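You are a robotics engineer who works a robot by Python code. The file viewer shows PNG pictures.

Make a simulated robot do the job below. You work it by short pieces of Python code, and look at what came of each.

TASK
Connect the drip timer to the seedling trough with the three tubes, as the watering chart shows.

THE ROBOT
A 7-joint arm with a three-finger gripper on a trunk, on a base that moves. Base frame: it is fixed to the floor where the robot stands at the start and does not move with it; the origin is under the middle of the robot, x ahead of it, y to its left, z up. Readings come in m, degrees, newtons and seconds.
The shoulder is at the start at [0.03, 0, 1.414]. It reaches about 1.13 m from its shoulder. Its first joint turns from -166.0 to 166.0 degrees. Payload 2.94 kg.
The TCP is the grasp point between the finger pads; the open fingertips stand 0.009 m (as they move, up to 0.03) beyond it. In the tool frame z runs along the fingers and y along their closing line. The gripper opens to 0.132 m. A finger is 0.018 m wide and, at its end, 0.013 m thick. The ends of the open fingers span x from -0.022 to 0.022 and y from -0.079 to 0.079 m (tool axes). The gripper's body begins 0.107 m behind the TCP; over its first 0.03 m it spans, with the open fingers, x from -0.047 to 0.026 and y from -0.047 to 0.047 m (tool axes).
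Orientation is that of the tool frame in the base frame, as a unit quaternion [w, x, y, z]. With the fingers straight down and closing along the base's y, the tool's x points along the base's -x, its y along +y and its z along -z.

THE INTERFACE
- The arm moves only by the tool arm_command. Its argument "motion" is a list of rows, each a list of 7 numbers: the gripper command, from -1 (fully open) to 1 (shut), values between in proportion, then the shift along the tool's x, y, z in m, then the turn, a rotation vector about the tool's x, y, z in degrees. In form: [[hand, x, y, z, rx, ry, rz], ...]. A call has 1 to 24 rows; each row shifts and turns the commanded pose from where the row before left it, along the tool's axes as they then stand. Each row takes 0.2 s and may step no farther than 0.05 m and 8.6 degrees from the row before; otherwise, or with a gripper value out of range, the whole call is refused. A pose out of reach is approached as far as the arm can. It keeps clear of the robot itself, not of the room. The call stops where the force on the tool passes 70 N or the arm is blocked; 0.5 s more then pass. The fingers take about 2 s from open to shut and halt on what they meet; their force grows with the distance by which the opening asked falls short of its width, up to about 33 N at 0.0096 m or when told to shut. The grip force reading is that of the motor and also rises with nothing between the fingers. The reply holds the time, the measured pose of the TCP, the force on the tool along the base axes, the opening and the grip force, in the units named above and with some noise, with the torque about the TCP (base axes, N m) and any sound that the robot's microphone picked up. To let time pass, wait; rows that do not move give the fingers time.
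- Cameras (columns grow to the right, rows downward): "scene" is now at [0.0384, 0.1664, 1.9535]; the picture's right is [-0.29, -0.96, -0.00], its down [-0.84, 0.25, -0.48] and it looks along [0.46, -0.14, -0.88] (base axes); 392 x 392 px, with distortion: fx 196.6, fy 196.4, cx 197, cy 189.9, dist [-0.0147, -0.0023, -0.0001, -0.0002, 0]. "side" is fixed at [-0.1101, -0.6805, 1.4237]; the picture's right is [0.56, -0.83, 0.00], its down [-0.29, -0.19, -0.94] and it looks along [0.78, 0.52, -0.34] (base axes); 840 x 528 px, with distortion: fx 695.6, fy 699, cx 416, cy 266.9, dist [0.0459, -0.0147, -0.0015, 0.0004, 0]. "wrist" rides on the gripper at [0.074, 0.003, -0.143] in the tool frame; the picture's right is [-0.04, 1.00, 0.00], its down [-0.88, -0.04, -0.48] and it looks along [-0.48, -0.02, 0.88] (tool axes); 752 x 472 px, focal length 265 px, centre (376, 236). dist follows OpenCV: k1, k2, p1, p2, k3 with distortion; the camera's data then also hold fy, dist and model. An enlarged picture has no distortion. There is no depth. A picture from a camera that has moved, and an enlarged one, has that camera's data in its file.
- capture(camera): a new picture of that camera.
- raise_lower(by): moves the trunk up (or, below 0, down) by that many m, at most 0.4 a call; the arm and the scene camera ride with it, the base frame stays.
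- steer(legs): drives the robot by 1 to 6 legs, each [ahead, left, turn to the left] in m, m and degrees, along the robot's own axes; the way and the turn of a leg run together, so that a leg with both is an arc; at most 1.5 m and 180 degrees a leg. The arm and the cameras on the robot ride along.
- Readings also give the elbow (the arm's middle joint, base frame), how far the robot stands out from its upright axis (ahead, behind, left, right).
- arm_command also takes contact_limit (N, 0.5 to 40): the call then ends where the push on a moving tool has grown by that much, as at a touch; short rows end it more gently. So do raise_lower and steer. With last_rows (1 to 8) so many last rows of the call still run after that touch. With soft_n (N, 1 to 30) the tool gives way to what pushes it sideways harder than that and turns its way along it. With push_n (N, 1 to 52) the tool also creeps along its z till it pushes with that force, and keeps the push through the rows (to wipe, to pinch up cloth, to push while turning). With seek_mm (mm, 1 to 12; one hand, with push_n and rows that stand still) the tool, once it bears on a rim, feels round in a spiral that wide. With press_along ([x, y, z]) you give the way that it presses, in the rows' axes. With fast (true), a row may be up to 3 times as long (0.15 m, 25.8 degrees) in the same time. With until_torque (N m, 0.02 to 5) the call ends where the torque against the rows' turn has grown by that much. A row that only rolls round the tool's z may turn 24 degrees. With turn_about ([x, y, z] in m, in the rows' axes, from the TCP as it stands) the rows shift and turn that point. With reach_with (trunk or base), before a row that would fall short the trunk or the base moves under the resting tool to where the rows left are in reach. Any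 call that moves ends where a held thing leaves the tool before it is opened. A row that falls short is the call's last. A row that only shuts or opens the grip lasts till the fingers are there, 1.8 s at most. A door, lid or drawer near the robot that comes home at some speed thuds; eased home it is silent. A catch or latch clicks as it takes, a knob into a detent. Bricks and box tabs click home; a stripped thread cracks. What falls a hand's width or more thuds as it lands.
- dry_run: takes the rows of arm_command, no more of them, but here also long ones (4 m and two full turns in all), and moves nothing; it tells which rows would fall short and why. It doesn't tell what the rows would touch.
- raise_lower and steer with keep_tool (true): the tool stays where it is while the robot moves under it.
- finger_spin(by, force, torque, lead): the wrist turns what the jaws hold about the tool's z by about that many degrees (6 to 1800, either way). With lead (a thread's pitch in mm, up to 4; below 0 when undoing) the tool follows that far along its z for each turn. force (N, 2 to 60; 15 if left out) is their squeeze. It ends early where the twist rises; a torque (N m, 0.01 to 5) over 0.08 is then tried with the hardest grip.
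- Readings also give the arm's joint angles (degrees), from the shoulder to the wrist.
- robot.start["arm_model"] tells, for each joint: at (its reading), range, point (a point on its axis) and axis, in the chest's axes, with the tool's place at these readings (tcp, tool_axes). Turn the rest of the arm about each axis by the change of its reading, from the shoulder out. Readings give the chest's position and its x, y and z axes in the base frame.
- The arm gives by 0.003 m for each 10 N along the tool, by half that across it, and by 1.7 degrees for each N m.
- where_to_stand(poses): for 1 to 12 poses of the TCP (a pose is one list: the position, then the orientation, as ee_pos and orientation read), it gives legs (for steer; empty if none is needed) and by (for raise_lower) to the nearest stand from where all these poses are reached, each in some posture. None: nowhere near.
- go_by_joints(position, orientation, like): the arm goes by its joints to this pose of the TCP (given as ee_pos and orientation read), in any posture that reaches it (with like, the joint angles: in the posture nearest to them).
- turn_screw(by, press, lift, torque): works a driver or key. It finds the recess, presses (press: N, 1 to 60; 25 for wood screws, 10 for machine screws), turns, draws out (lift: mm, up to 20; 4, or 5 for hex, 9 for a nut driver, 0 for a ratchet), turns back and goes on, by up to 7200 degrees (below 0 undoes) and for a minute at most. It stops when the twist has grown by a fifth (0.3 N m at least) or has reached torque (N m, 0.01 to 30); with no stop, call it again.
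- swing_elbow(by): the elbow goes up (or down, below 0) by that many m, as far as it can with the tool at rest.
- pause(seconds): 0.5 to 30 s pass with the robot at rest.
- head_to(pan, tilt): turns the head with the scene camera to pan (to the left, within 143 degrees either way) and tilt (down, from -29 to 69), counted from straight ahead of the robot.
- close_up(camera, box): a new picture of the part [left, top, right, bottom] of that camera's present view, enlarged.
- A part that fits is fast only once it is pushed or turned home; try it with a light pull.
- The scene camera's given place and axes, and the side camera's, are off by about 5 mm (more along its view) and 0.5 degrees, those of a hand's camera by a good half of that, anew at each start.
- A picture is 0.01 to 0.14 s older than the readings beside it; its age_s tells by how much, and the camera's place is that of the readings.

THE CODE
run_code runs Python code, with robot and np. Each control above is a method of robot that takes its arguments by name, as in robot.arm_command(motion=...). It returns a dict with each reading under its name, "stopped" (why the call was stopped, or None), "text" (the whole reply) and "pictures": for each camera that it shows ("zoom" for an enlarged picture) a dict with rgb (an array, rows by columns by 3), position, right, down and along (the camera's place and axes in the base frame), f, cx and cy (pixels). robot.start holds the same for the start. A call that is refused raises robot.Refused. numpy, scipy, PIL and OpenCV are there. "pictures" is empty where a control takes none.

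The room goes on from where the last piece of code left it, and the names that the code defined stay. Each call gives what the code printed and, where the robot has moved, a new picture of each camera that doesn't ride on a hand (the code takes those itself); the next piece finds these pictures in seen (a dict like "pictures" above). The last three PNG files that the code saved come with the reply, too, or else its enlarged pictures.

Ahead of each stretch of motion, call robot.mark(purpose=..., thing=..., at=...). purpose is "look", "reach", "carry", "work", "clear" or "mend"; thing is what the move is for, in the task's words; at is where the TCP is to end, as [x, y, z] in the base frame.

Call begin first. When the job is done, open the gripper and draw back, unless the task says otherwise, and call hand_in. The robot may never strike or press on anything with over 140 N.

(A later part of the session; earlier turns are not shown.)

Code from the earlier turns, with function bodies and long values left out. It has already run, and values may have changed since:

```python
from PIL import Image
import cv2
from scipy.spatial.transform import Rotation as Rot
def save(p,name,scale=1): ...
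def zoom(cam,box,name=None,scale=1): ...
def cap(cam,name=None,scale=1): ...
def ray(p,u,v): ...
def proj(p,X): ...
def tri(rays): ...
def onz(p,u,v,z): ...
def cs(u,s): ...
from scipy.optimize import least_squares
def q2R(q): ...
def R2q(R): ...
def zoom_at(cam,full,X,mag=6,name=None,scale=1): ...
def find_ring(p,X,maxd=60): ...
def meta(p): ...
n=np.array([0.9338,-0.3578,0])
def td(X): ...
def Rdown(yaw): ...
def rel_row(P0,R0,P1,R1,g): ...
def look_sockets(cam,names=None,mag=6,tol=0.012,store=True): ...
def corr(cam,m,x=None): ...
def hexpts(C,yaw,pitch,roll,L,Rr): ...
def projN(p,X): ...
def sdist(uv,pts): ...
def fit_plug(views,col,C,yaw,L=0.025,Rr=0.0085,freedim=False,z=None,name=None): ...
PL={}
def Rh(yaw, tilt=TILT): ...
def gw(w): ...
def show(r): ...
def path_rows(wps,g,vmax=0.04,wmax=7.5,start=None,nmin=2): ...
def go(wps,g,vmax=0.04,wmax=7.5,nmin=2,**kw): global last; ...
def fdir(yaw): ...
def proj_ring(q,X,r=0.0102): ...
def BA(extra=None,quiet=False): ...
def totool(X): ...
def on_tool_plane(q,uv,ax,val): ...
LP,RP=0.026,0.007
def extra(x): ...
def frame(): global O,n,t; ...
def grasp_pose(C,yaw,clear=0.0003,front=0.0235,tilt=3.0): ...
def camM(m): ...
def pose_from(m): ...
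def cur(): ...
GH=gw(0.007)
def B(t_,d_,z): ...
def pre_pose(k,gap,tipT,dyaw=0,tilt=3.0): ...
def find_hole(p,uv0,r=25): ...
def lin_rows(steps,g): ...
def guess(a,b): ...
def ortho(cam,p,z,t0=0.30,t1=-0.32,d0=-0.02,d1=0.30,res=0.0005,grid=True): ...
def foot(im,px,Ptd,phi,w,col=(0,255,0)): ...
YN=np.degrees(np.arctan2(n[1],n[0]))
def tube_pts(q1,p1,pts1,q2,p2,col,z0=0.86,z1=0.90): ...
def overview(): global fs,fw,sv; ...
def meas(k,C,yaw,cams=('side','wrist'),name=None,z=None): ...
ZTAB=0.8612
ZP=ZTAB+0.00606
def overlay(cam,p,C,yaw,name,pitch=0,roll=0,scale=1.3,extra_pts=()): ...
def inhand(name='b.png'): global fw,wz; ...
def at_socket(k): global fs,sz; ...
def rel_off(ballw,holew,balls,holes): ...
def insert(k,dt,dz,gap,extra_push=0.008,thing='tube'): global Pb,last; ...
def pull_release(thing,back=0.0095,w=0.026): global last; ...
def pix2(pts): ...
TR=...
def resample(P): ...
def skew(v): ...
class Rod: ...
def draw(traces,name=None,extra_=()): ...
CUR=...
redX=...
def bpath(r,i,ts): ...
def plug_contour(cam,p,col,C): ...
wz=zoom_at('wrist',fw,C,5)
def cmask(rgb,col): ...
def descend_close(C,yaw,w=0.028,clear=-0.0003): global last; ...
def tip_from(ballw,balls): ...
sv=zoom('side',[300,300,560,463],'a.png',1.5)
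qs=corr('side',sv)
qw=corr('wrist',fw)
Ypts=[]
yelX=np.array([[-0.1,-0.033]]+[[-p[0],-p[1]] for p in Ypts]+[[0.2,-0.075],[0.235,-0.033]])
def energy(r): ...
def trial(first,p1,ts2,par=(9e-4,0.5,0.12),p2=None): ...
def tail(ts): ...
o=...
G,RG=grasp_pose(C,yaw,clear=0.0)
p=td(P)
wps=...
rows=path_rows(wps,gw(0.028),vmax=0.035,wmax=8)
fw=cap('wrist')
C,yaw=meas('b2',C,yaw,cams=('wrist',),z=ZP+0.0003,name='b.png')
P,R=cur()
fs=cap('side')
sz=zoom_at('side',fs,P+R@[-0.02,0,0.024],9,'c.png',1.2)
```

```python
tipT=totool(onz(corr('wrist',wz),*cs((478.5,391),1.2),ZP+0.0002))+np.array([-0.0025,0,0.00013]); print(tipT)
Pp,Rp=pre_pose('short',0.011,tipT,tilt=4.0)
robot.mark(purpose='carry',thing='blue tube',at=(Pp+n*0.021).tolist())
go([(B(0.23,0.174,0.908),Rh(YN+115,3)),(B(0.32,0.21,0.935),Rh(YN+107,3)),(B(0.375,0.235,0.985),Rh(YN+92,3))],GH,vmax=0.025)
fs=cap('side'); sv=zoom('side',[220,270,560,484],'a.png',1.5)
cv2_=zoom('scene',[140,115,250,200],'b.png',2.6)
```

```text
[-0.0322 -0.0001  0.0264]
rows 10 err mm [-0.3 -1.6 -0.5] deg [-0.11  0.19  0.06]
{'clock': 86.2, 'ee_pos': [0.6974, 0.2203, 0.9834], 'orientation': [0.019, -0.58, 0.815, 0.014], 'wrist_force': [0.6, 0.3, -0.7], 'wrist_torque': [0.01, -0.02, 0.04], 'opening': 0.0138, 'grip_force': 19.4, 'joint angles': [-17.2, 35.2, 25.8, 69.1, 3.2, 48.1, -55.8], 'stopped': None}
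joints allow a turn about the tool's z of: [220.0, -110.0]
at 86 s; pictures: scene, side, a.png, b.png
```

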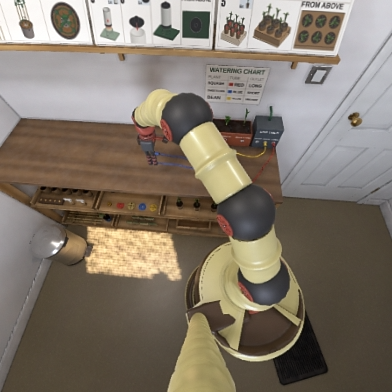

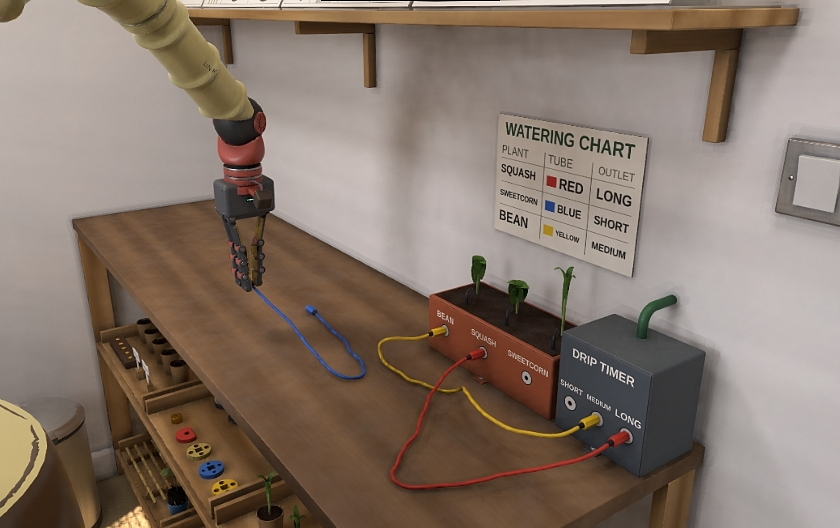

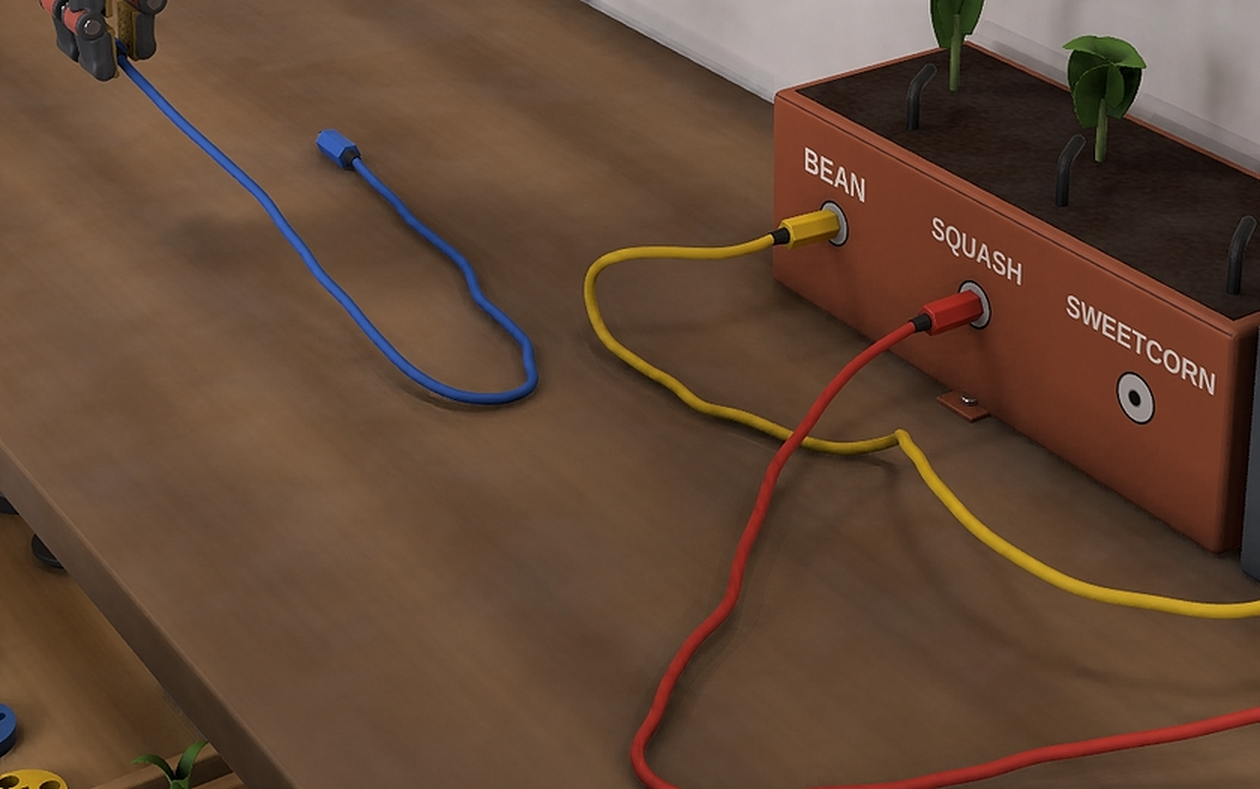

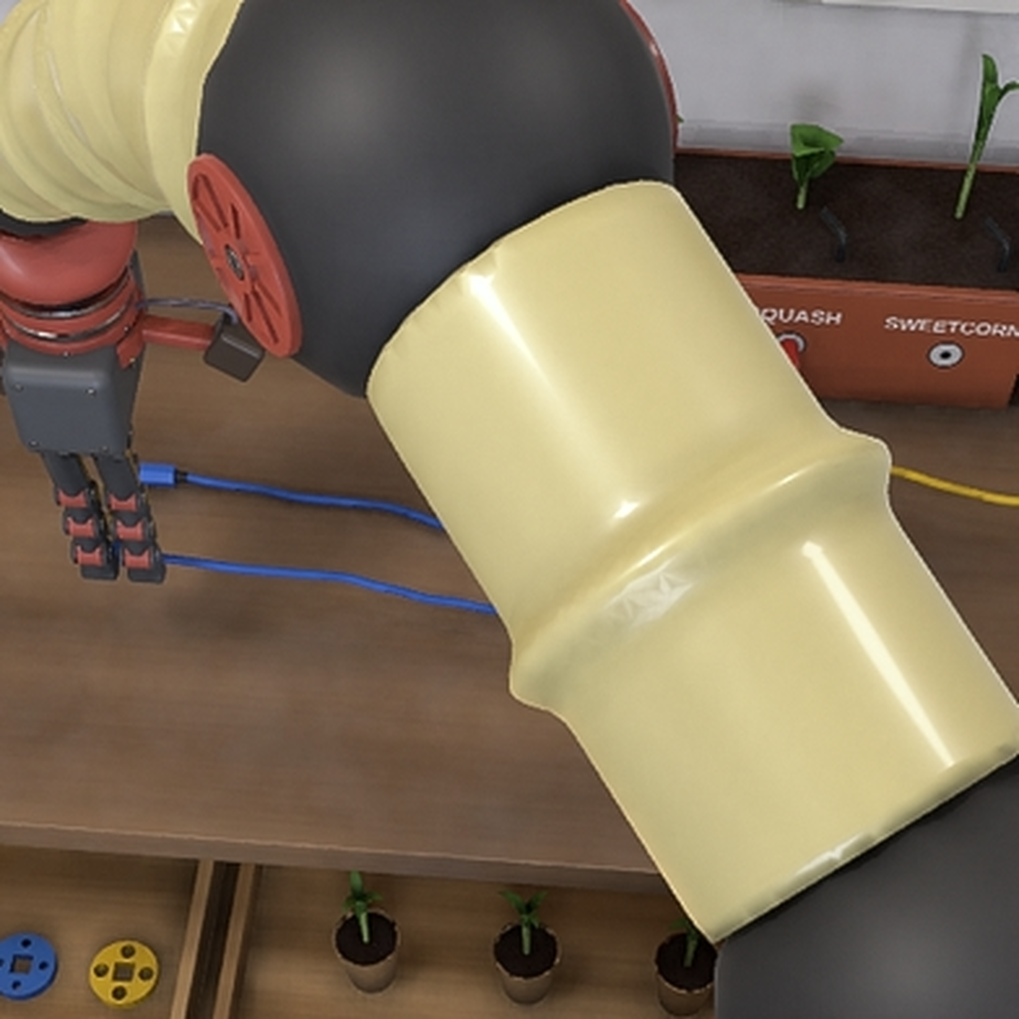

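```python
qs=corr('side',sv)
pts=[td(onz(qs,*cs(u,1.5),ZTAB+0.003+h)) for u,h in (((320,134),0.003),((357,162),0.003),((410,220),0.001),((462,260),0),((480,300),0),((520,335),0),((533,378),0),((495,398),0.002),((440,390),0.006),((390,352),0.018),((335,290),0.04),((270,205),0.062),((200,137),0.085))]
p=td(cur()[0]); pts+= [np.array([p[0]-0.01,p[1],0]),np.array([p[0]+0.033,p[1]+0.001,0])]
print(np.array(pts)[:,:2].round(3))
curb=np.array([[-a[0],-a[1]] for a in pts]); print(resample(curb)[1])
import copy
def start_rod(par):
    r=Rod(pix2(TR['b']),curb,EI=par[0],mu=par[1],wp=par[2]); r.carry(1,[(p[0],p[1],0.093,92)]); return r
def trial2(r0,p1,ts2):
    r=copy.deepcopy(r0); tr=[]; r.carry(1,p1,tr); a=draw([(tr,(0,0,200))],extra_=[redX,yelX])
    tip,ph,R=r.endpose(0); print('free',tip.round(3),round(ph),'roll z',R[:,2].round(2),'E',round(energy(r),2),'max d of free',max(-X[0,1] for X in tr).round(3))
    c=np.array([-tip[0]-0.034*np.sin(np.radians(ph)),-tip[1]+0.034*np.cos(np.radians(ph))])
    p2=[(c[0],c[1]+0.005,0.03,ph*0.95),(c[0]*0.65+ts2*0.35,max(c[1],0.16)+0.02,0.11,ph*0.5),(c[0]*0.2+ts2*0.8,0.15,0.11,ph*0.1),(ts2,0.06,0.052,0),(ts2,0.024,0.044,0)]
    tr=[]; r.carry(0,p2,tr); b=draw([(tr,(0,0,200))],extra_=[redX,yelX]); print('  final zmax',tr[-1][:,2].max().round(3),'E',round(energy(r),2))
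    return np.hstack([a,b])
o=[]
for par in ((9e-4,0.5,0.12),(11e-4,0.35,0.1)):
    r0=start_rod(par)
    o.append(trial2(r0,[(0.30,0.235,0.14,65),(0.1,0.22,0.16,20)]+tail(-0.187),-0.1))
    o.append(trial2(r0,[(0.28,0.21,0.15,50),(0.08,0.17,0.16,5),(-0.127,0.13,0.12,0),(-0.187,0.06,0.052,0),(-0.187,0.024,0.044,0)],-0.1))
Image.fromarray(np.vstack(o[:2])).save('a.png');Image.fromarray(np.vstack(o[2:])).save('b.png')
```

```text
[[0.421 0.103]
 [0.377 0.104]
 [0.301 0.113]
 [0.248 0.114]
 [0.206 0.128]
 [0.165 0.131]
 [0.127 0.147]
 [0.118 0.172]
 [0.131 0.191]
 [0.154 0.203]
 [0.182 0.214]
 [0.236 0.218]
 [0.276 0.232]
 [0.363 0.235]
 [0.406 0.236]]
0.638083849996367
free [-0.321 -0.081 -0.001] 80 roll z [ 0.04  0.24 -0.97] E 1.29 max d of free 0.11
  final zmax 0.043 E 0.69
free [-0.326 -0.081 -0.001] 81 roll z [ 0.03  0.24 -0.97] E 1.32 max d of free 0.11
  final zmax 0.043 E 0.69
free [-0.284 -0.258 -0.001] 99 roll z [-0.    0.01  1.  ] E 0.9 max d of free 0.258
  final zmax 0.044 E 3.02
free [-0.256 -0.32  -0.001] 110 roll z [-0.    0.01  1.  ] E 0.84 max d of free 0.32
  final zmax 0.044 E 2.94
at 86 s; pictures: a.png, b.png
```

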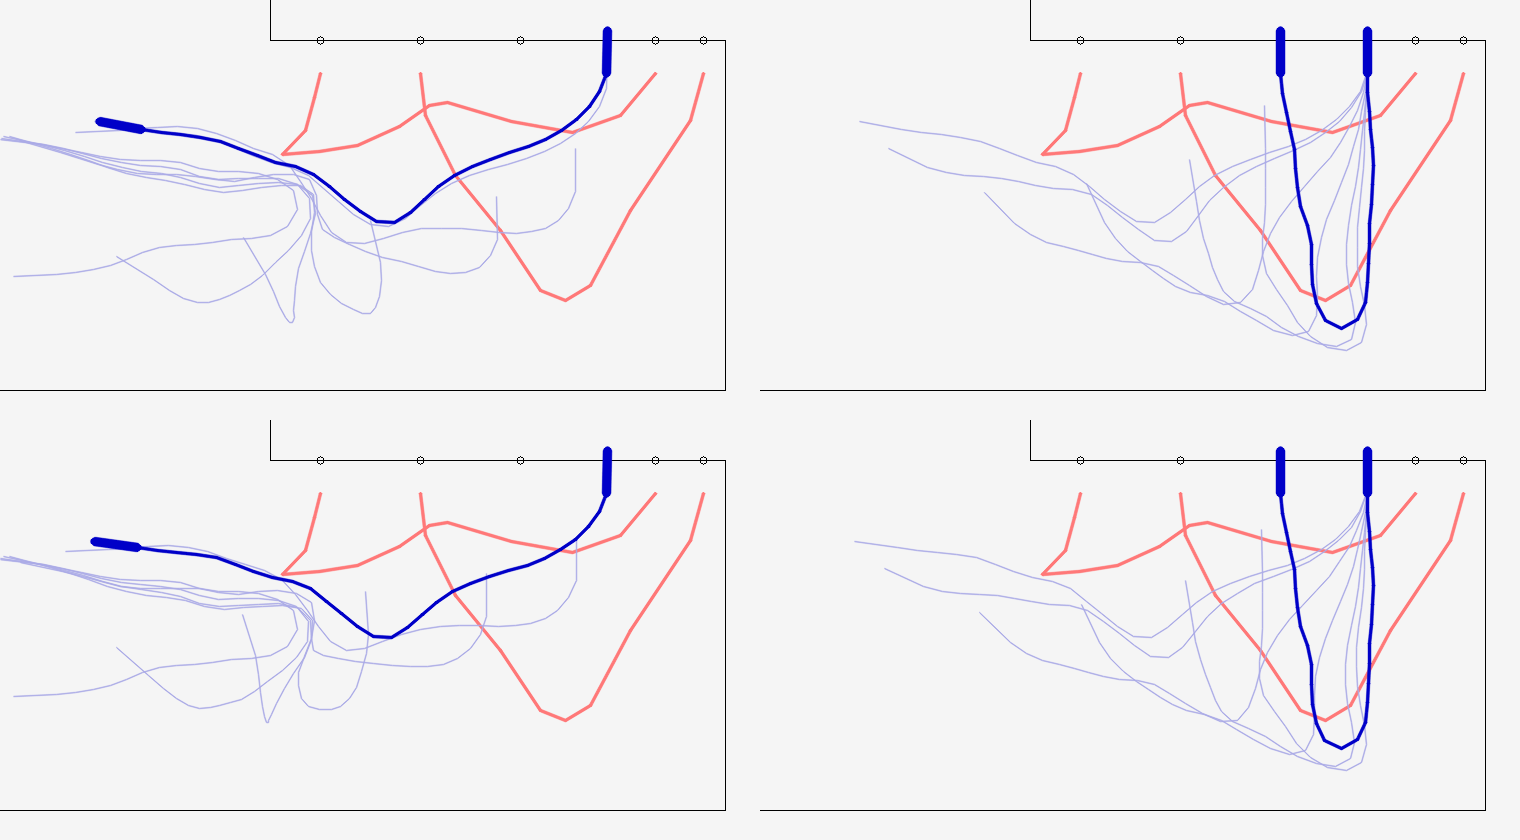

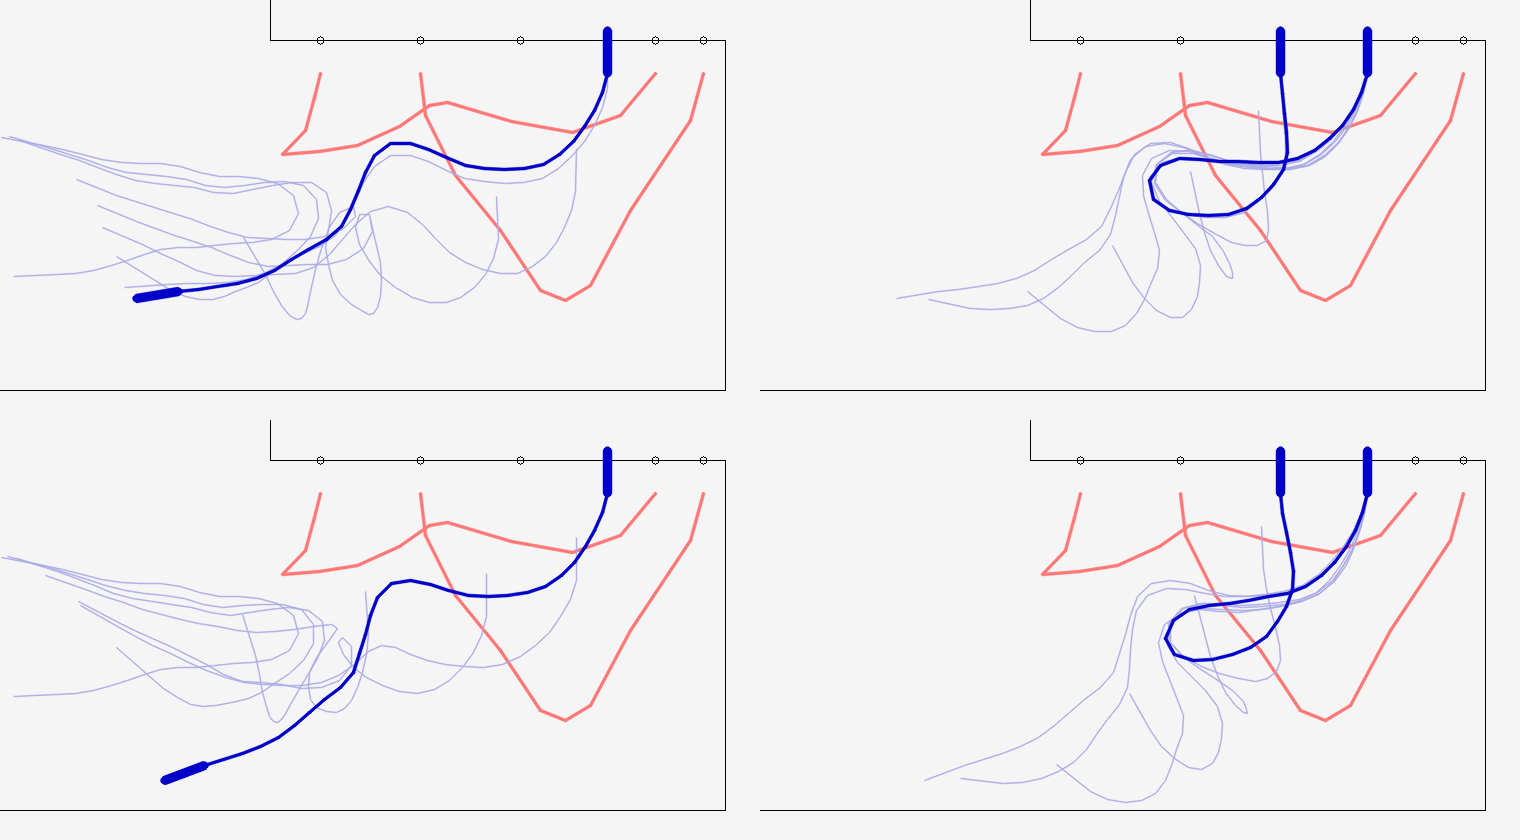

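```python
paths={'A':[(0.30,0.235,0.14,65),(0.1,0.22,0.16,20)]+tail(-0.187),
'B':[(0.28,0.26,0.10,70),(0.08,0.27,0.10,25),(-0.13,0.19,0.09,0),(-0.187,0.06,0.052,0),(-0.187,0.024,0.044,0)],
'C':[(0.28,0.25,0.09,55),(0.08,0.24,0.08,5),(-0.13,0.17,0.08,0),(-0.187,0.06,0.052,0),(-0.187,0.024,0.044,0)],
'D':[(0.28,0.25,0.12,85),(0.08,0.25,0.14,55),(-0.13,0.17,0.11,12),(-0.187,0.06,0.052,0),(-0.187,0.024,0.044,0)],
'E':[(0.29,0.20,0.09,45),(0.12,0.16,0.09,0),(-0.13,0.14,0.085,0),(-0.187,0.06,0.052,0),(-0.187,0.024,0.044,0)],
'F':[(0.28,0.25,0.2,70),(0.08,0.25,0.24,25),(-0.13,0.19,0.14,0),(-0.187,0.06,0.052,0),(-0.187,0.024,0.044,0)]}
pars=[(9e-4,0.5,0.12,0.7),(11e-4,0.35,0.1,0.7),(9e-4,0.4,0.2,0.4),(12e-4,0.5,0.15,1.0)]
res={}
for par in pars:
    r0=Rod(pix2(TR['b']),curb,EI=par[0],mu=par[1],wp=par[2],gj=par[3]); r0.carry(1,[(p[0],p[1],0.093,92)])
    for k,pa in paths.items():
        r=copy.deepcopy(r0); tr=[]; r.carry(1,pa,tr); tip,ph,R=r.endpose(0); res.setdefault(k,[]).append(tr)
        print(par,k,'free t,d',(-tip[:2]).round(3),round(ph),'maxd',max(-X[0,1] for X in tr).round(3),'tube maxd',max((-X[:,1]).max() for X in tr).round(3),'E',round(energy(r),2))
ims=[draw([([tr[-1]],(0,0,200)) for tr in res[k]],extra_=[redX,yelX]) for k in paths]
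Image.fromarray(np.vstack([np.hstack(ims[i:i+2]) for i in (0,2,4)])).save('a.png')
```

```text
(0.0009, 0.5, 0.12, 0.7) A free t,d [0.321 0.081] 80 maxd 0.11 tube maxd 0.282 E 1.29
(0.0009, 0.5, 0.12, 0.7) B free t,d [0.323 0.095] 96 maxd 0.124 tube maxd 0.303 E 1.32
(0.0009, 0.5, 0.12, 0.7) C free t,d [0.317 0.143] 70 maxd 0.143 tube maxd 0.301 E 1.15
(0.0009, 0.5, 0.12, 0.7) D free t,d [0.32  0.102] 103 maxd 0.126 tube maxd 0.269 E 1.33
(0.0009, 0.5, 0.12, 0.7) E free t,d [0.316 0.156] 72 maxd 0.156 tube maxd 0.262 E 1.14
(0.0009, 0.5, 0.12, 0.7) F free t,d [0.309 0.113] 77 maxd 0.117 tube maxd 0.287 E 1.22
(0.0011, 0.35, 0.1, 0.7) A free t,d [0.284 0.258] 99 maxd 0.258 tube maxd 0.28 E 0.9
(0.0011, 0.35, 0.1, 0.7) B free t,d [0.282 0.216] 88 maxd 0.216 tube maxd 0.301 E 0.92
(0.0011, 0.35, 0.1, 0.7) C free t,d [0.27  0.224] 91 maxd 0.224 tube maxd 0.292 E 0.89
(0.0011, 0.35, 0.1, 0.7) D free t,d [0.236 0.262] 100 maxd 0.262 tube maxd 0.265 E 0.83
(0.0011, 0.35, 0.1, 0.7) E free t,d [0.185 0.16 ] 98 maxd 0.182 tube maxd 0.265 E 0.61
(0.0011, 0.35, 0.1, 0.7) F free t,d [0.255 0.126] 73 maxd 0.142 tube maxd 0.298 E 0.94
(0.0009, 0.4, 0.2, 0.4) A free t,d [0.329 0.106] 86 maxd 0.114 tube maxd 0.282 E 1.44
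(0.0009, 0.4, 0.2, 0.4) B free t,d [0.333 0.11 ] 91 maxd 0.119 tube maxd 0.303 E 1.47
(0.0009, 0.4, 0.2, 0.4) C free t,d [0.334 0.107] 92 maxd 0.117 tube maxd 0.299 E 1.49
(0.0009, 0.4, 0.2, 0.4) D free t,d [0.335 0.117] 99 maxd 0.123 tube maxd 0.267 E 1.52
(0.0009, 0.4, 0.2, 0.4) E free t,d [0.334 0.1  ] 89 maxd 0.113 tube maxd 0.264 E 1.48
(0.0009, 0.4, 0.2, 0.4) F free t,d [0.306 0.13 ] 79 maxd 0.13 tube maxd 0.29 E 1.28
(0.0012, 0.5, 0.15, 1.0) A free t,d [0.313 0.182] 80 maxd 0.182 tube maxd 0.282 E 1.04
(0.0012, 0.5, 0.15, 1.0) B free t,d [0.304 0.151] 70 maxd 0.151 tube maxd 0.309 E 1.06
(0.0012, 0.5, 0.15, 1.0) C free t,d [0.305 0.155] 71 maxd 0.155 tube maxd 0.295 E 1.06
(0.0012, 0.5, 0.15, 1.0) D free t,d [0.283 0.156] 70 maxd 0.156 tube maxd 0.28 E 1.03
(0.0012, 0.5, 0.15, 1.0) E free t,d [0.305 0.171] 74 maxd 0.171 tube maxd 0.263 E 1.05
(0.0012, 0.5, 0.15, 1.0) F free t,d [0.295 0.109] 74 maxd 0.12 tube maxd 0.29 E 1.09
at 86 s; pictures: a.png
```

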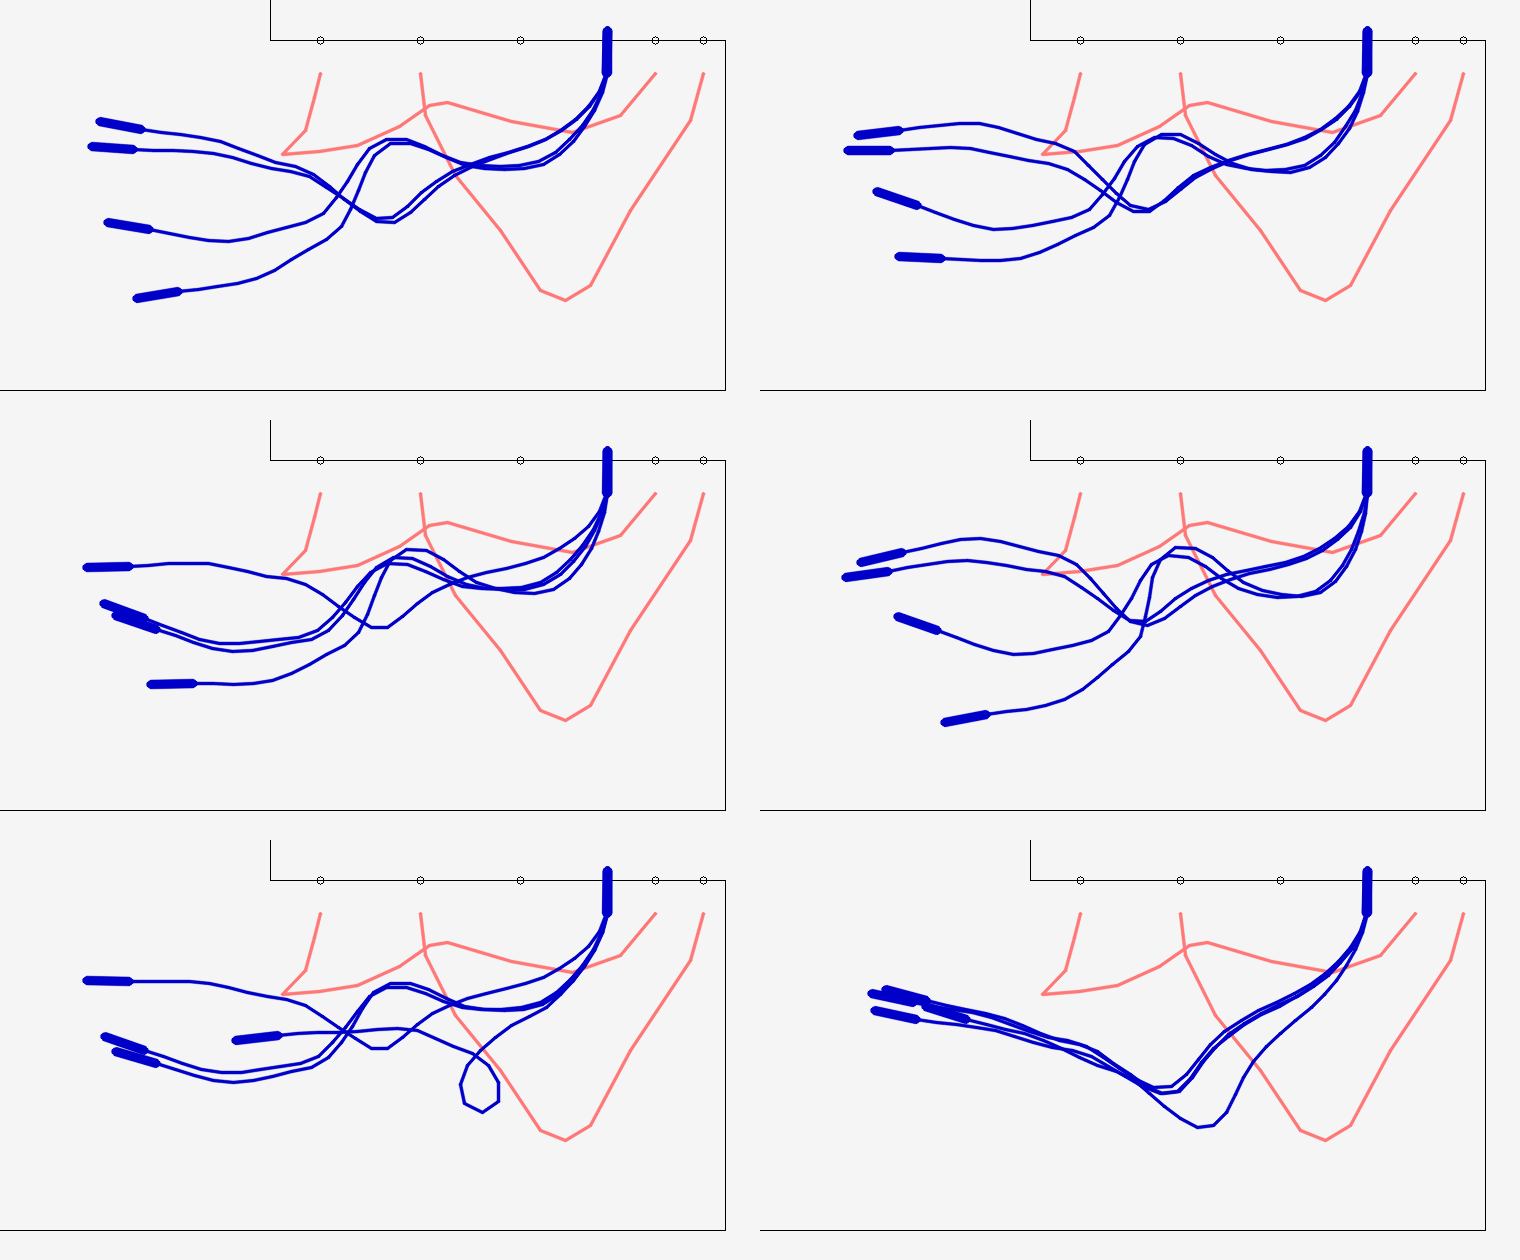

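```python
Pp,Rp=pre_pose('short',0.011,tipT,tilt=3.8); print(td(Pp))
wps=[(B(0.28,0.25,1.09),Rh(YN+70,3)),(B(0.08,0.25,1.13),Rh(YN+25,3)),(B(-0.125,0.19,1.035),Rh(YN+2,3.4)),(B(-0.183,0.07,0.955),Rh(YN,3.8)),(Pp,Rp)]
rows=path_rows(wps,GH,vmax=0.036,wmax=8); print(len(rows), robot.dry_run(motion=rows[:24])['text'])
robot.mark(purpose='carry',thing='blue tube',at=(Pp+n*0.021).tolist())
go(wps,GH,vmax=0.036,wmax=8)
at_socket('short')
sv=zoom('side',[260,290,630,522],'a.png',1.4)
```

```text
[-0.1865  0.0449  0.9345]
25 every row is in reach
rows 25 err mm [-1.5 -0.2 -0.7] deg [ 0.08 -0.05  0.26]
{'clock': 93.0, 'ee_pos': [0.6727, -0.3711, 0.935], 'orientation': [0.034, 0.181, 0.983, -0.004], 'wrist_force': [-0.4, -0.5, 0.4], 'wrist_torque': [-0.01, -0.01, 0.0], 'opening': 0.0138, 'grip_force': 19.3, 'joint angles': [30.4, 43.1, 25.1, 62.3, 1.2, 45.4, -10.4], 'stopped': None}
joints allow a turn about the tool's z of: [180.0, -160.0]
wrist squash None
wrist corn (array([ 3.7, -2.1]), np.float64(0.0219), np.float64(0.003))
wrist short (array([ 1.8, -1.9]), np.float64(0.0191), np.float64(0.019))
wrist medium None
wrist long None
pred hole px [488.9145 509.2662] pred tip px [479.8427 411.5854] side hole [564.8202 273.6519] side tip [500.1842 309.416 ]
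tip - socket (t,d,z) mm [-0.6 12.3 -0.6]
at 93 s; pictures: scene, side, b.png, c.png, a.png
```

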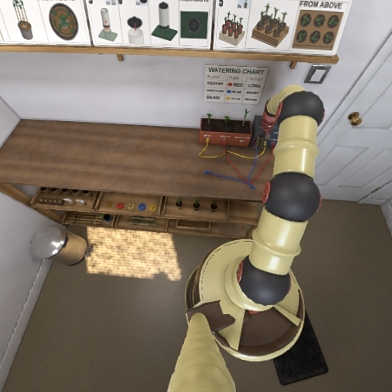

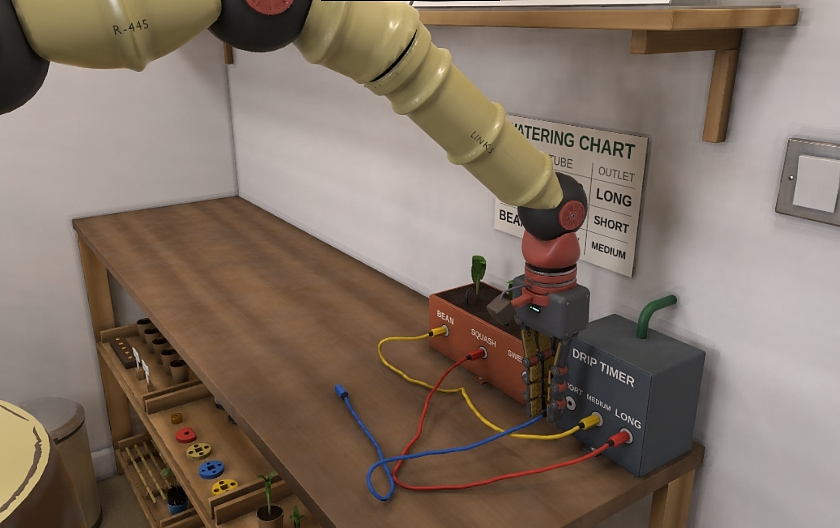

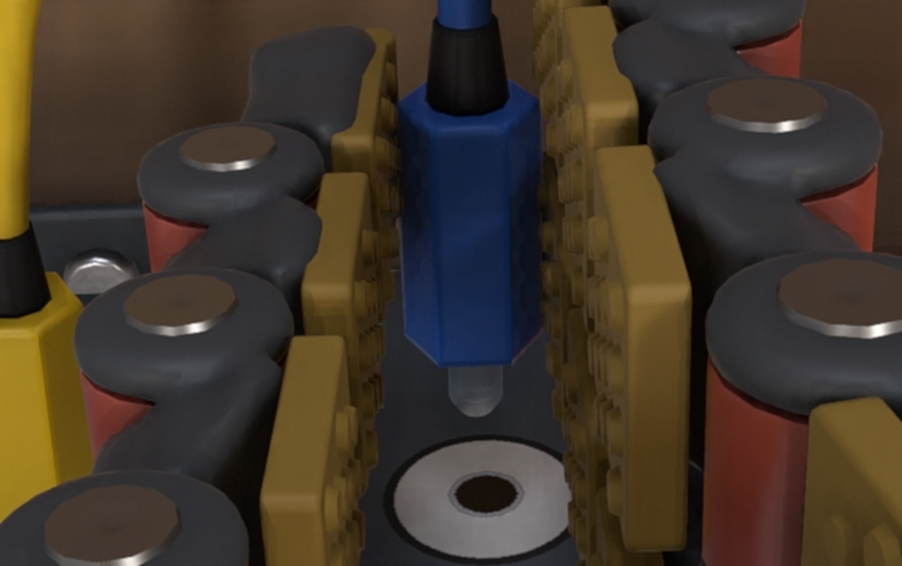

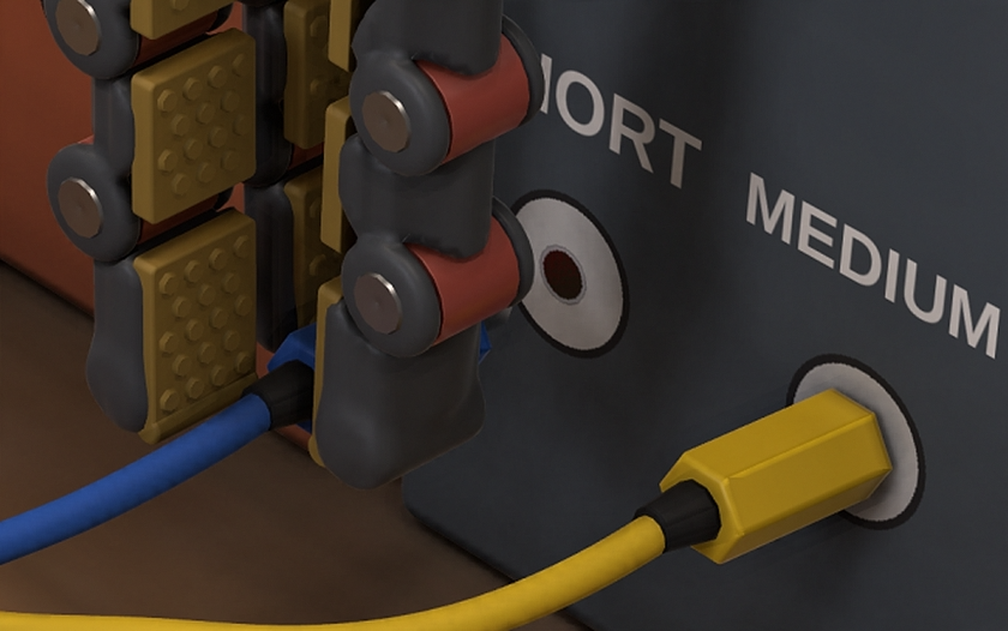

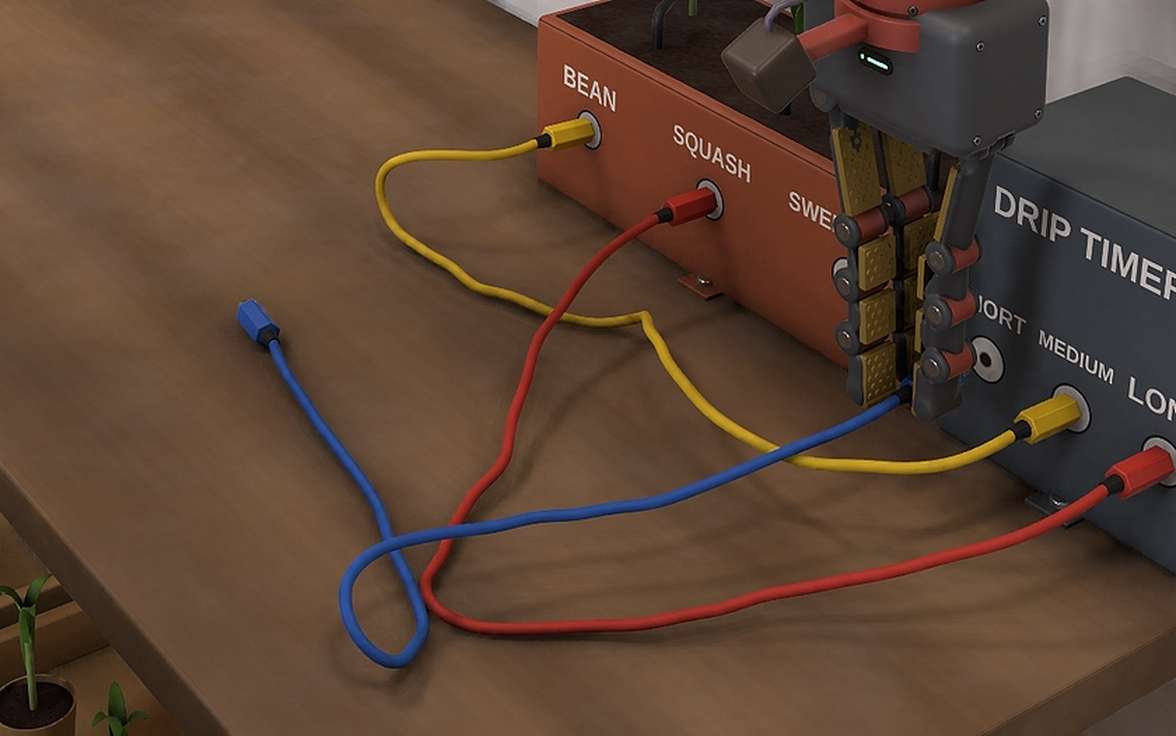

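```python
off=rel_off((475.5,391),(486,493),(496,317),(562,274))
qw=corr('wrist',wz); qs=corr('side',sz)
for nm,a,b in (('th3',(228,147),(378,302)),('th2',(180,301),(386,121))):
    X,e=tri([ray(qw,*cs(a,1.2)),ray(qs,*cs(b,1.2))]); print(nm,totool(X),np.round(e,4))
X,e=tri([ray(qw,*find_hole(wz,cs((486,493),1.2))[0]),ray(qs,*cs((562,274),1.2))]); print('hole in tool',totool(X))
```

```text
hole [-0.187   0.0014  0.9104] [0.0005 0.0005] ball [0.0004 0.0004] tip - hole mm [-0.7  9.8 -1.4] tip in tool [-0.0333 -0.0006  0.0271]
th3 [ 0.0105 -0.0191 -0.0025] [0.0005 0.0005]
th2 [ 0.0106 -0.0197 -0.0282] [0.0006 0.0006]
hole in tool [-0.0431  0.0001  0.0262]
at 93 s; pictures: none, as the robot has not moved
```

```python
insert('short',0.001,0.0012,0.010,extra_push=0.0085,thing='blue tube')
```

```text
{'clock': 94.8, 'ee_pos': [0.6931, -0.3785, 0.9333], 'orientation': [0.023, 0.186, 0.982, -0.003], 'wrist_force': [-17.3, 3.9, 3.2], 'wrist_torque': [0.08, 0.36, -0.02], 'opening': 0.0138, 'grip_force': 18.8, 'joint angles': [29.9, 48.3, 22.0, 56.6, 0.8, 50.2, -9.0], 'stopped': None}
joints allow a turn about the tool's z of: [180.0, -160.0]
heard: snap
moved t,d,z mm [  1.5 -22.2   0.5] force n -17.5
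at 95 s; pictures: scene, side, b.png
```

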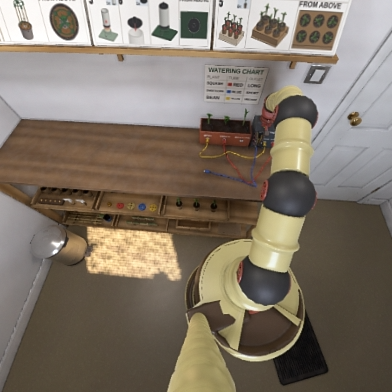

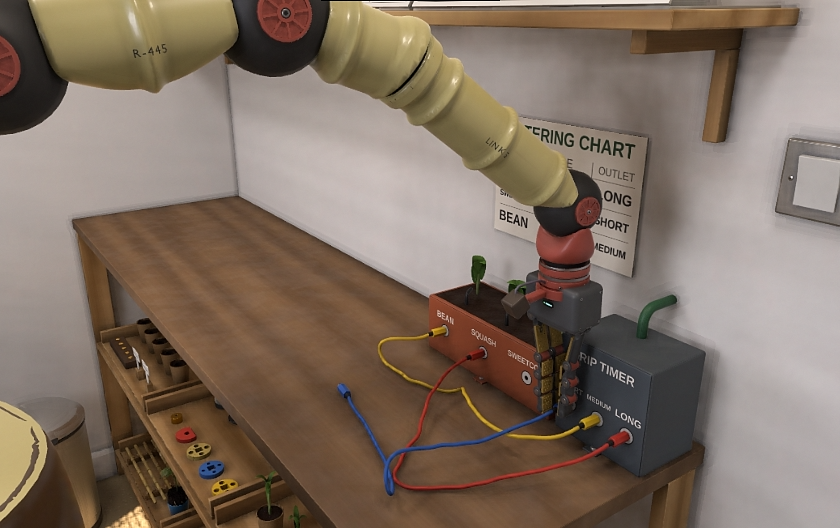

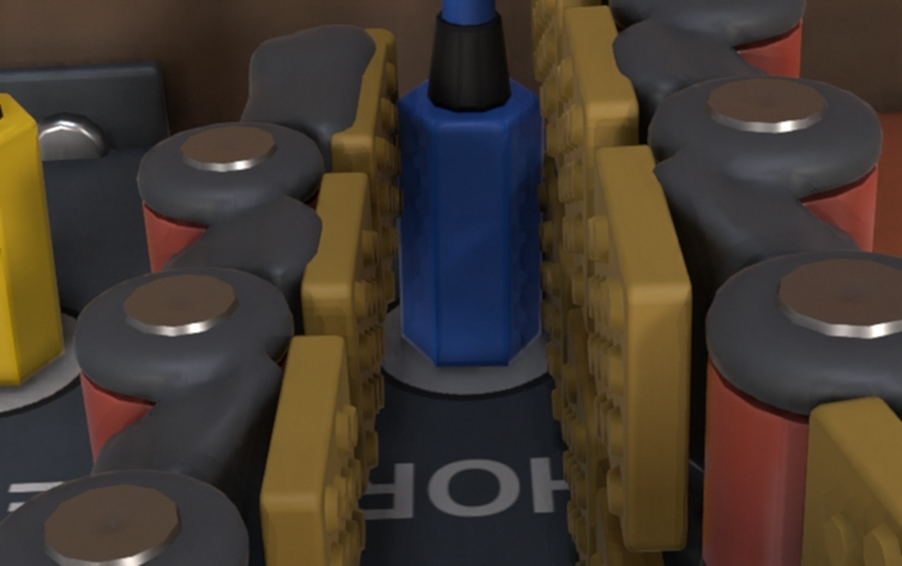

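```python
pull_release('blue tube',back=0.0108)
fs=cap('side'); sv=zoom('side',[300,330,600,518],'a.png',1.5)
cv2_=zoom('scene',[190,130,275,200],'b.png',2.6)
qs=corr('side',sv)
C=onz(corr('side',fs),344,391,ZP); print(td(C))
C,yaw=meas('b1',C,YN+72,cams=('side','scene'),name='c.png')
```

```text
pull: moved mm [0.  0.8 0.4] force n 2.0 [0.5, -4.4, -0.6] head pan, tilt: [-16.7, 61.1]
{'clock': 97.7, 'ee_pos': [0.6911, -0.3757, 0.9359], 'orientation': [0.033, 0.186, 0.982, -0.005], 'wrist_force': [-0.5, -0.6, 0.0], 'wrist_torque': [0.0, -0.01, 0.0], 'opening': 0.0256, 'grip_force': 0.0, 'joint angles': [30.0, 46.0, 23.3, 58.9, 1.1, 47.7, -9.3], 'stopped': None}
mean force: [0.74, -0.39, -0.48]
joints allow a turn about the tool's z of: [180.0, -160.0]
[0.0882 0.2061 0.8673]
b1 [ 0.6206 -0.0573  0.8682] [0.0872 0.2069 0.8682] yaw 56.6 rel 77.7 res 0.45
at 98 s; pictures: scene, side, a.png, b.png, c.png
```

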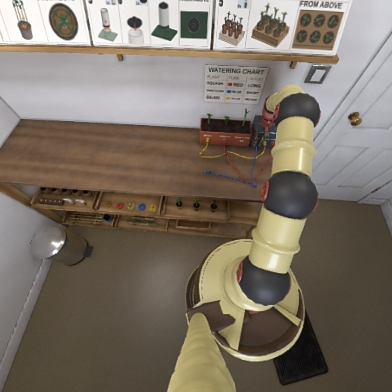

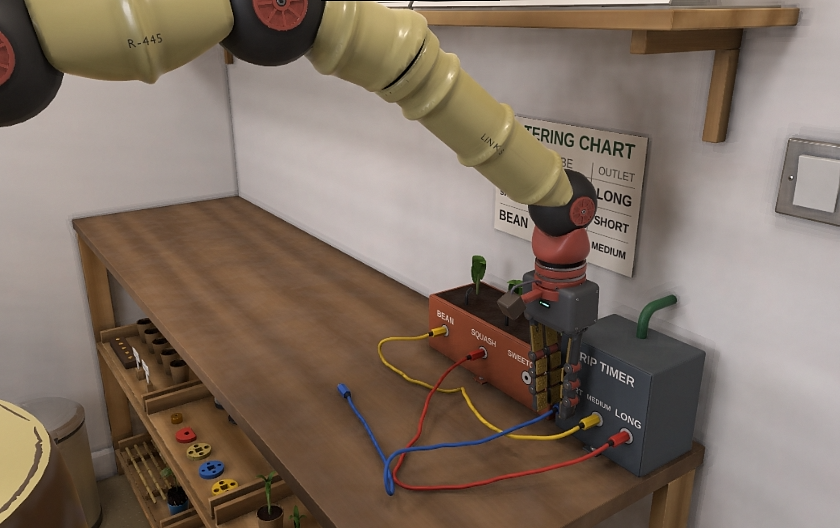

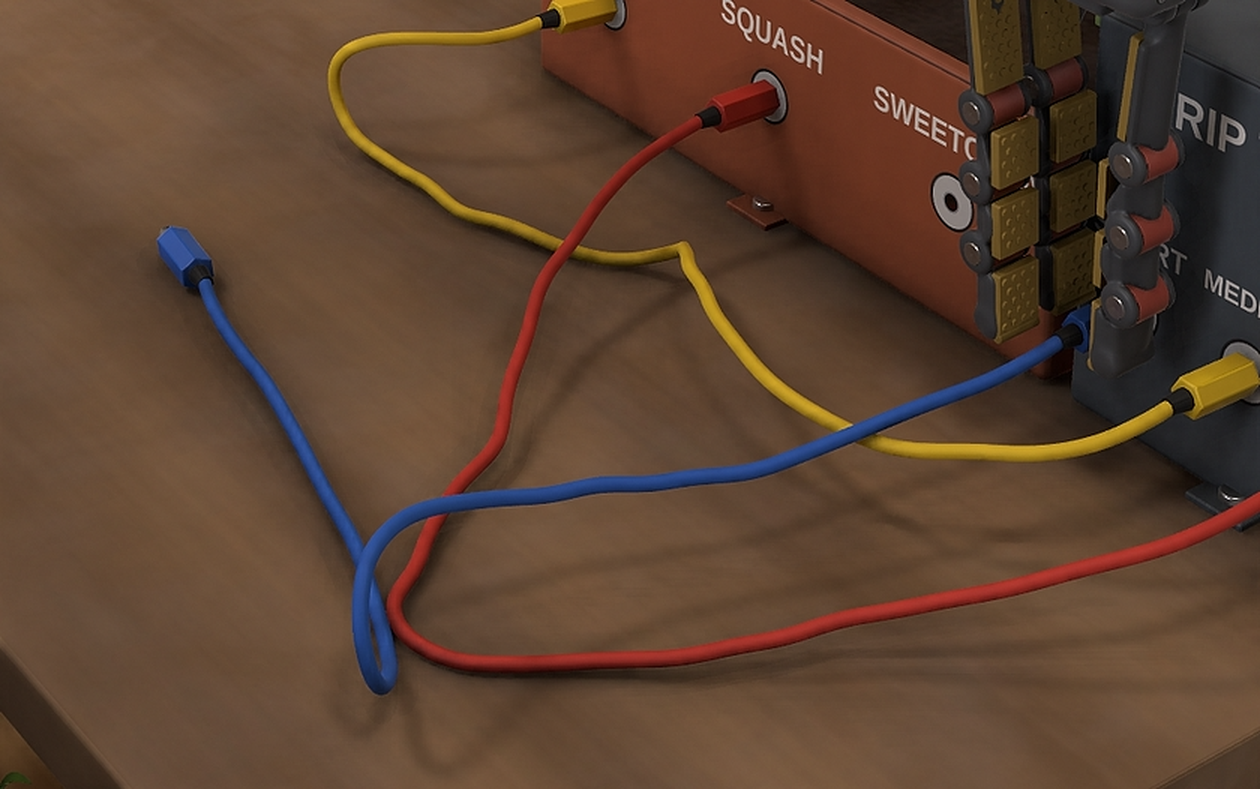

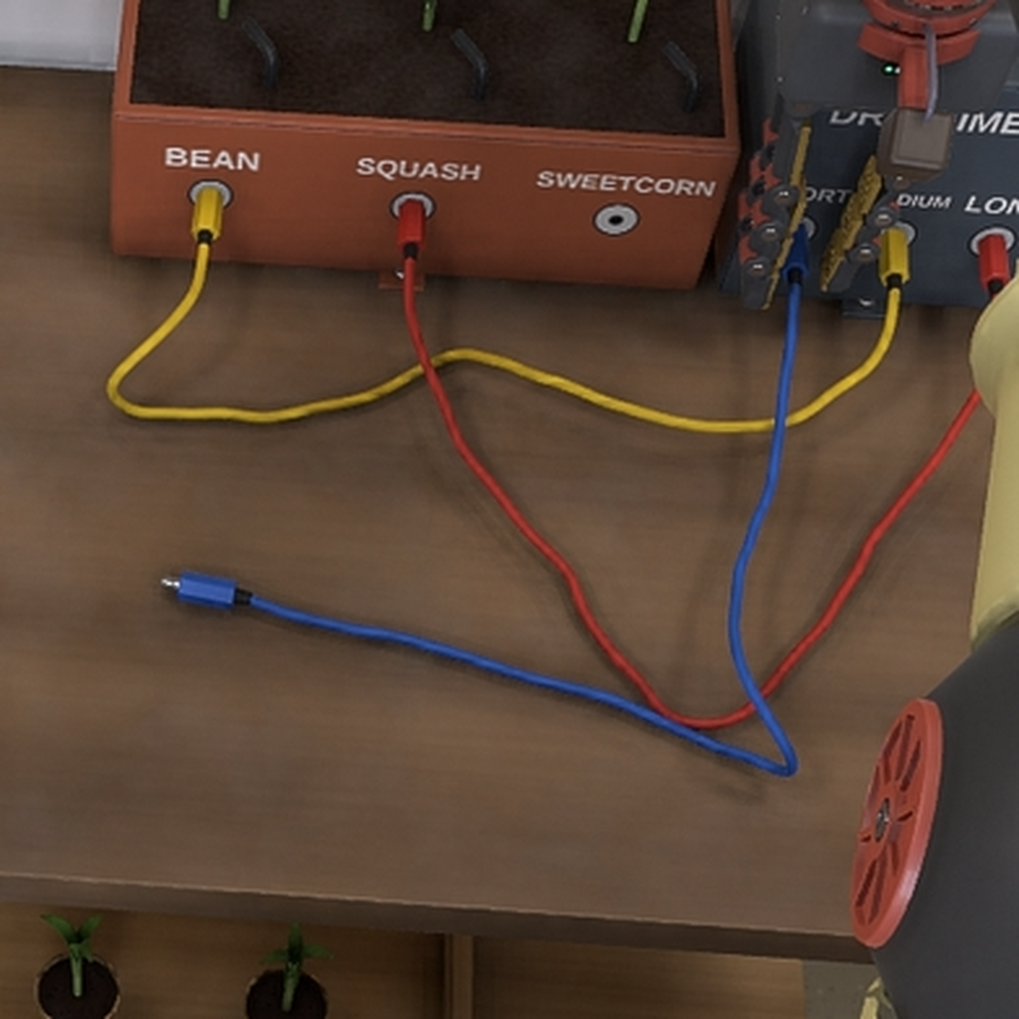

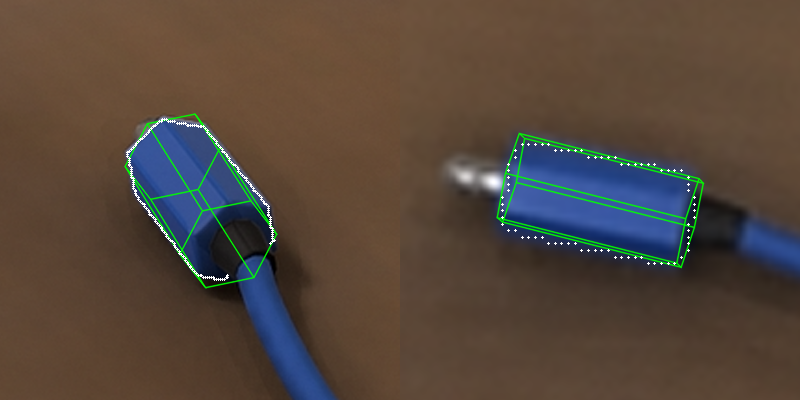

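```python
yaw=YN+79; C[2]=ZP
G,RG=grasp_pose(C,yaw,clear=0.0); print(td(G))
P,R=cur();p=td(P)
wps=[(B(p[0],p[1]+0.005,p[2]+0.025),Rh(YN,3.5)),(B(-0.15,0.065,0.97),Rh(YN+14,3)),(B(0.04,0.19,0.95),Rh(yaw-10,3)),(G+[0,0,0.024],RG)]
robot.mark(purpose='reach',thing='blue tube',at=G.tolist())
go(wps,gw(0.028),vmax=0.035,wmax=8)
def meas_full(k,C,yaw,cams,roll0=0,name='a.png'):
    data=[]
    for c in cams:
        f=cap(c); pz=zoom_at(c,f,C,6 if c!='wrist' else 5); cc=plug_contour(c,pz,k[0],C)
        if cc: data.append((corr(c,pz),cc[0][::max(1,len(cc[0])//150)],cc[1],pz,c))
    un=lambda x:hexpts(x[:3],x[3]*1000,x[4]*1000,x[5]*1000,LP,RP*0.98)
    f=lambda x:np.concatenate([(sdist(projN(q,un(x)),c)+0.5)/s*1000 for q,c,s,_,_ in data])
    best=None
    for ro in (-25,-10,0,10,25):
        r=least_squares(f,np.r_[C,yaw/1000,0,ro/1000],loss='soft_l1',f_scale=0.2,x_scale=0.001,jac='3-point')
        if best is None or r.cost<best.cost: best=r
    x=best.x; print(len(data),td(x[:3]),'rel yaw,pitch,roll',round(x[3]*1000-YN,1),round(x[4]*1000,1),round(x[5]*1000,1),np.median(np.abs(best.fun)))
    for (q,c,s,pz,cam),nm in zip(data,('a.png','b.png')): overlay(cam,pz,x[:3],x[3]*1000,nm,x[4]*1000,x[5]*1000,1.1)
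    return x[:3],x[3]*1000
C2,yaw2=meas_full('b1',C,yaw,('wrist','side'))
```

```text
[0.0756 0.2091 0.8913]
rows 14 err mm [-3.4 -0.4 -2.8] deg [0.03 0.1  0.01]
{'clock': 101.5, 'ee_pos': [0.6092, -0.066, 0.9133], 'orientation': [0.023, -0.483, 0.875, 0.012], 'wrist_force': [0.5, 0.2, 0.0], 'wrist_torque': [0.01, -0.02, 0.02], 'opening': 0.0277, 'grip_force': 0.1, 'joint angles': [8.0, 24.9, 37.0, 84.8, 5.4, 31.9, -70.4], 'stopped': None}
joints allow a turn about the tool's z of: [240.0, -100.0]
2 [0.0872 0.206  0.8672] rel yaw,pitch,roll 80.8 -0.3 21.9 0.14835119965871713
at 102 s; pictures: scene, side, a.png, b.png
```

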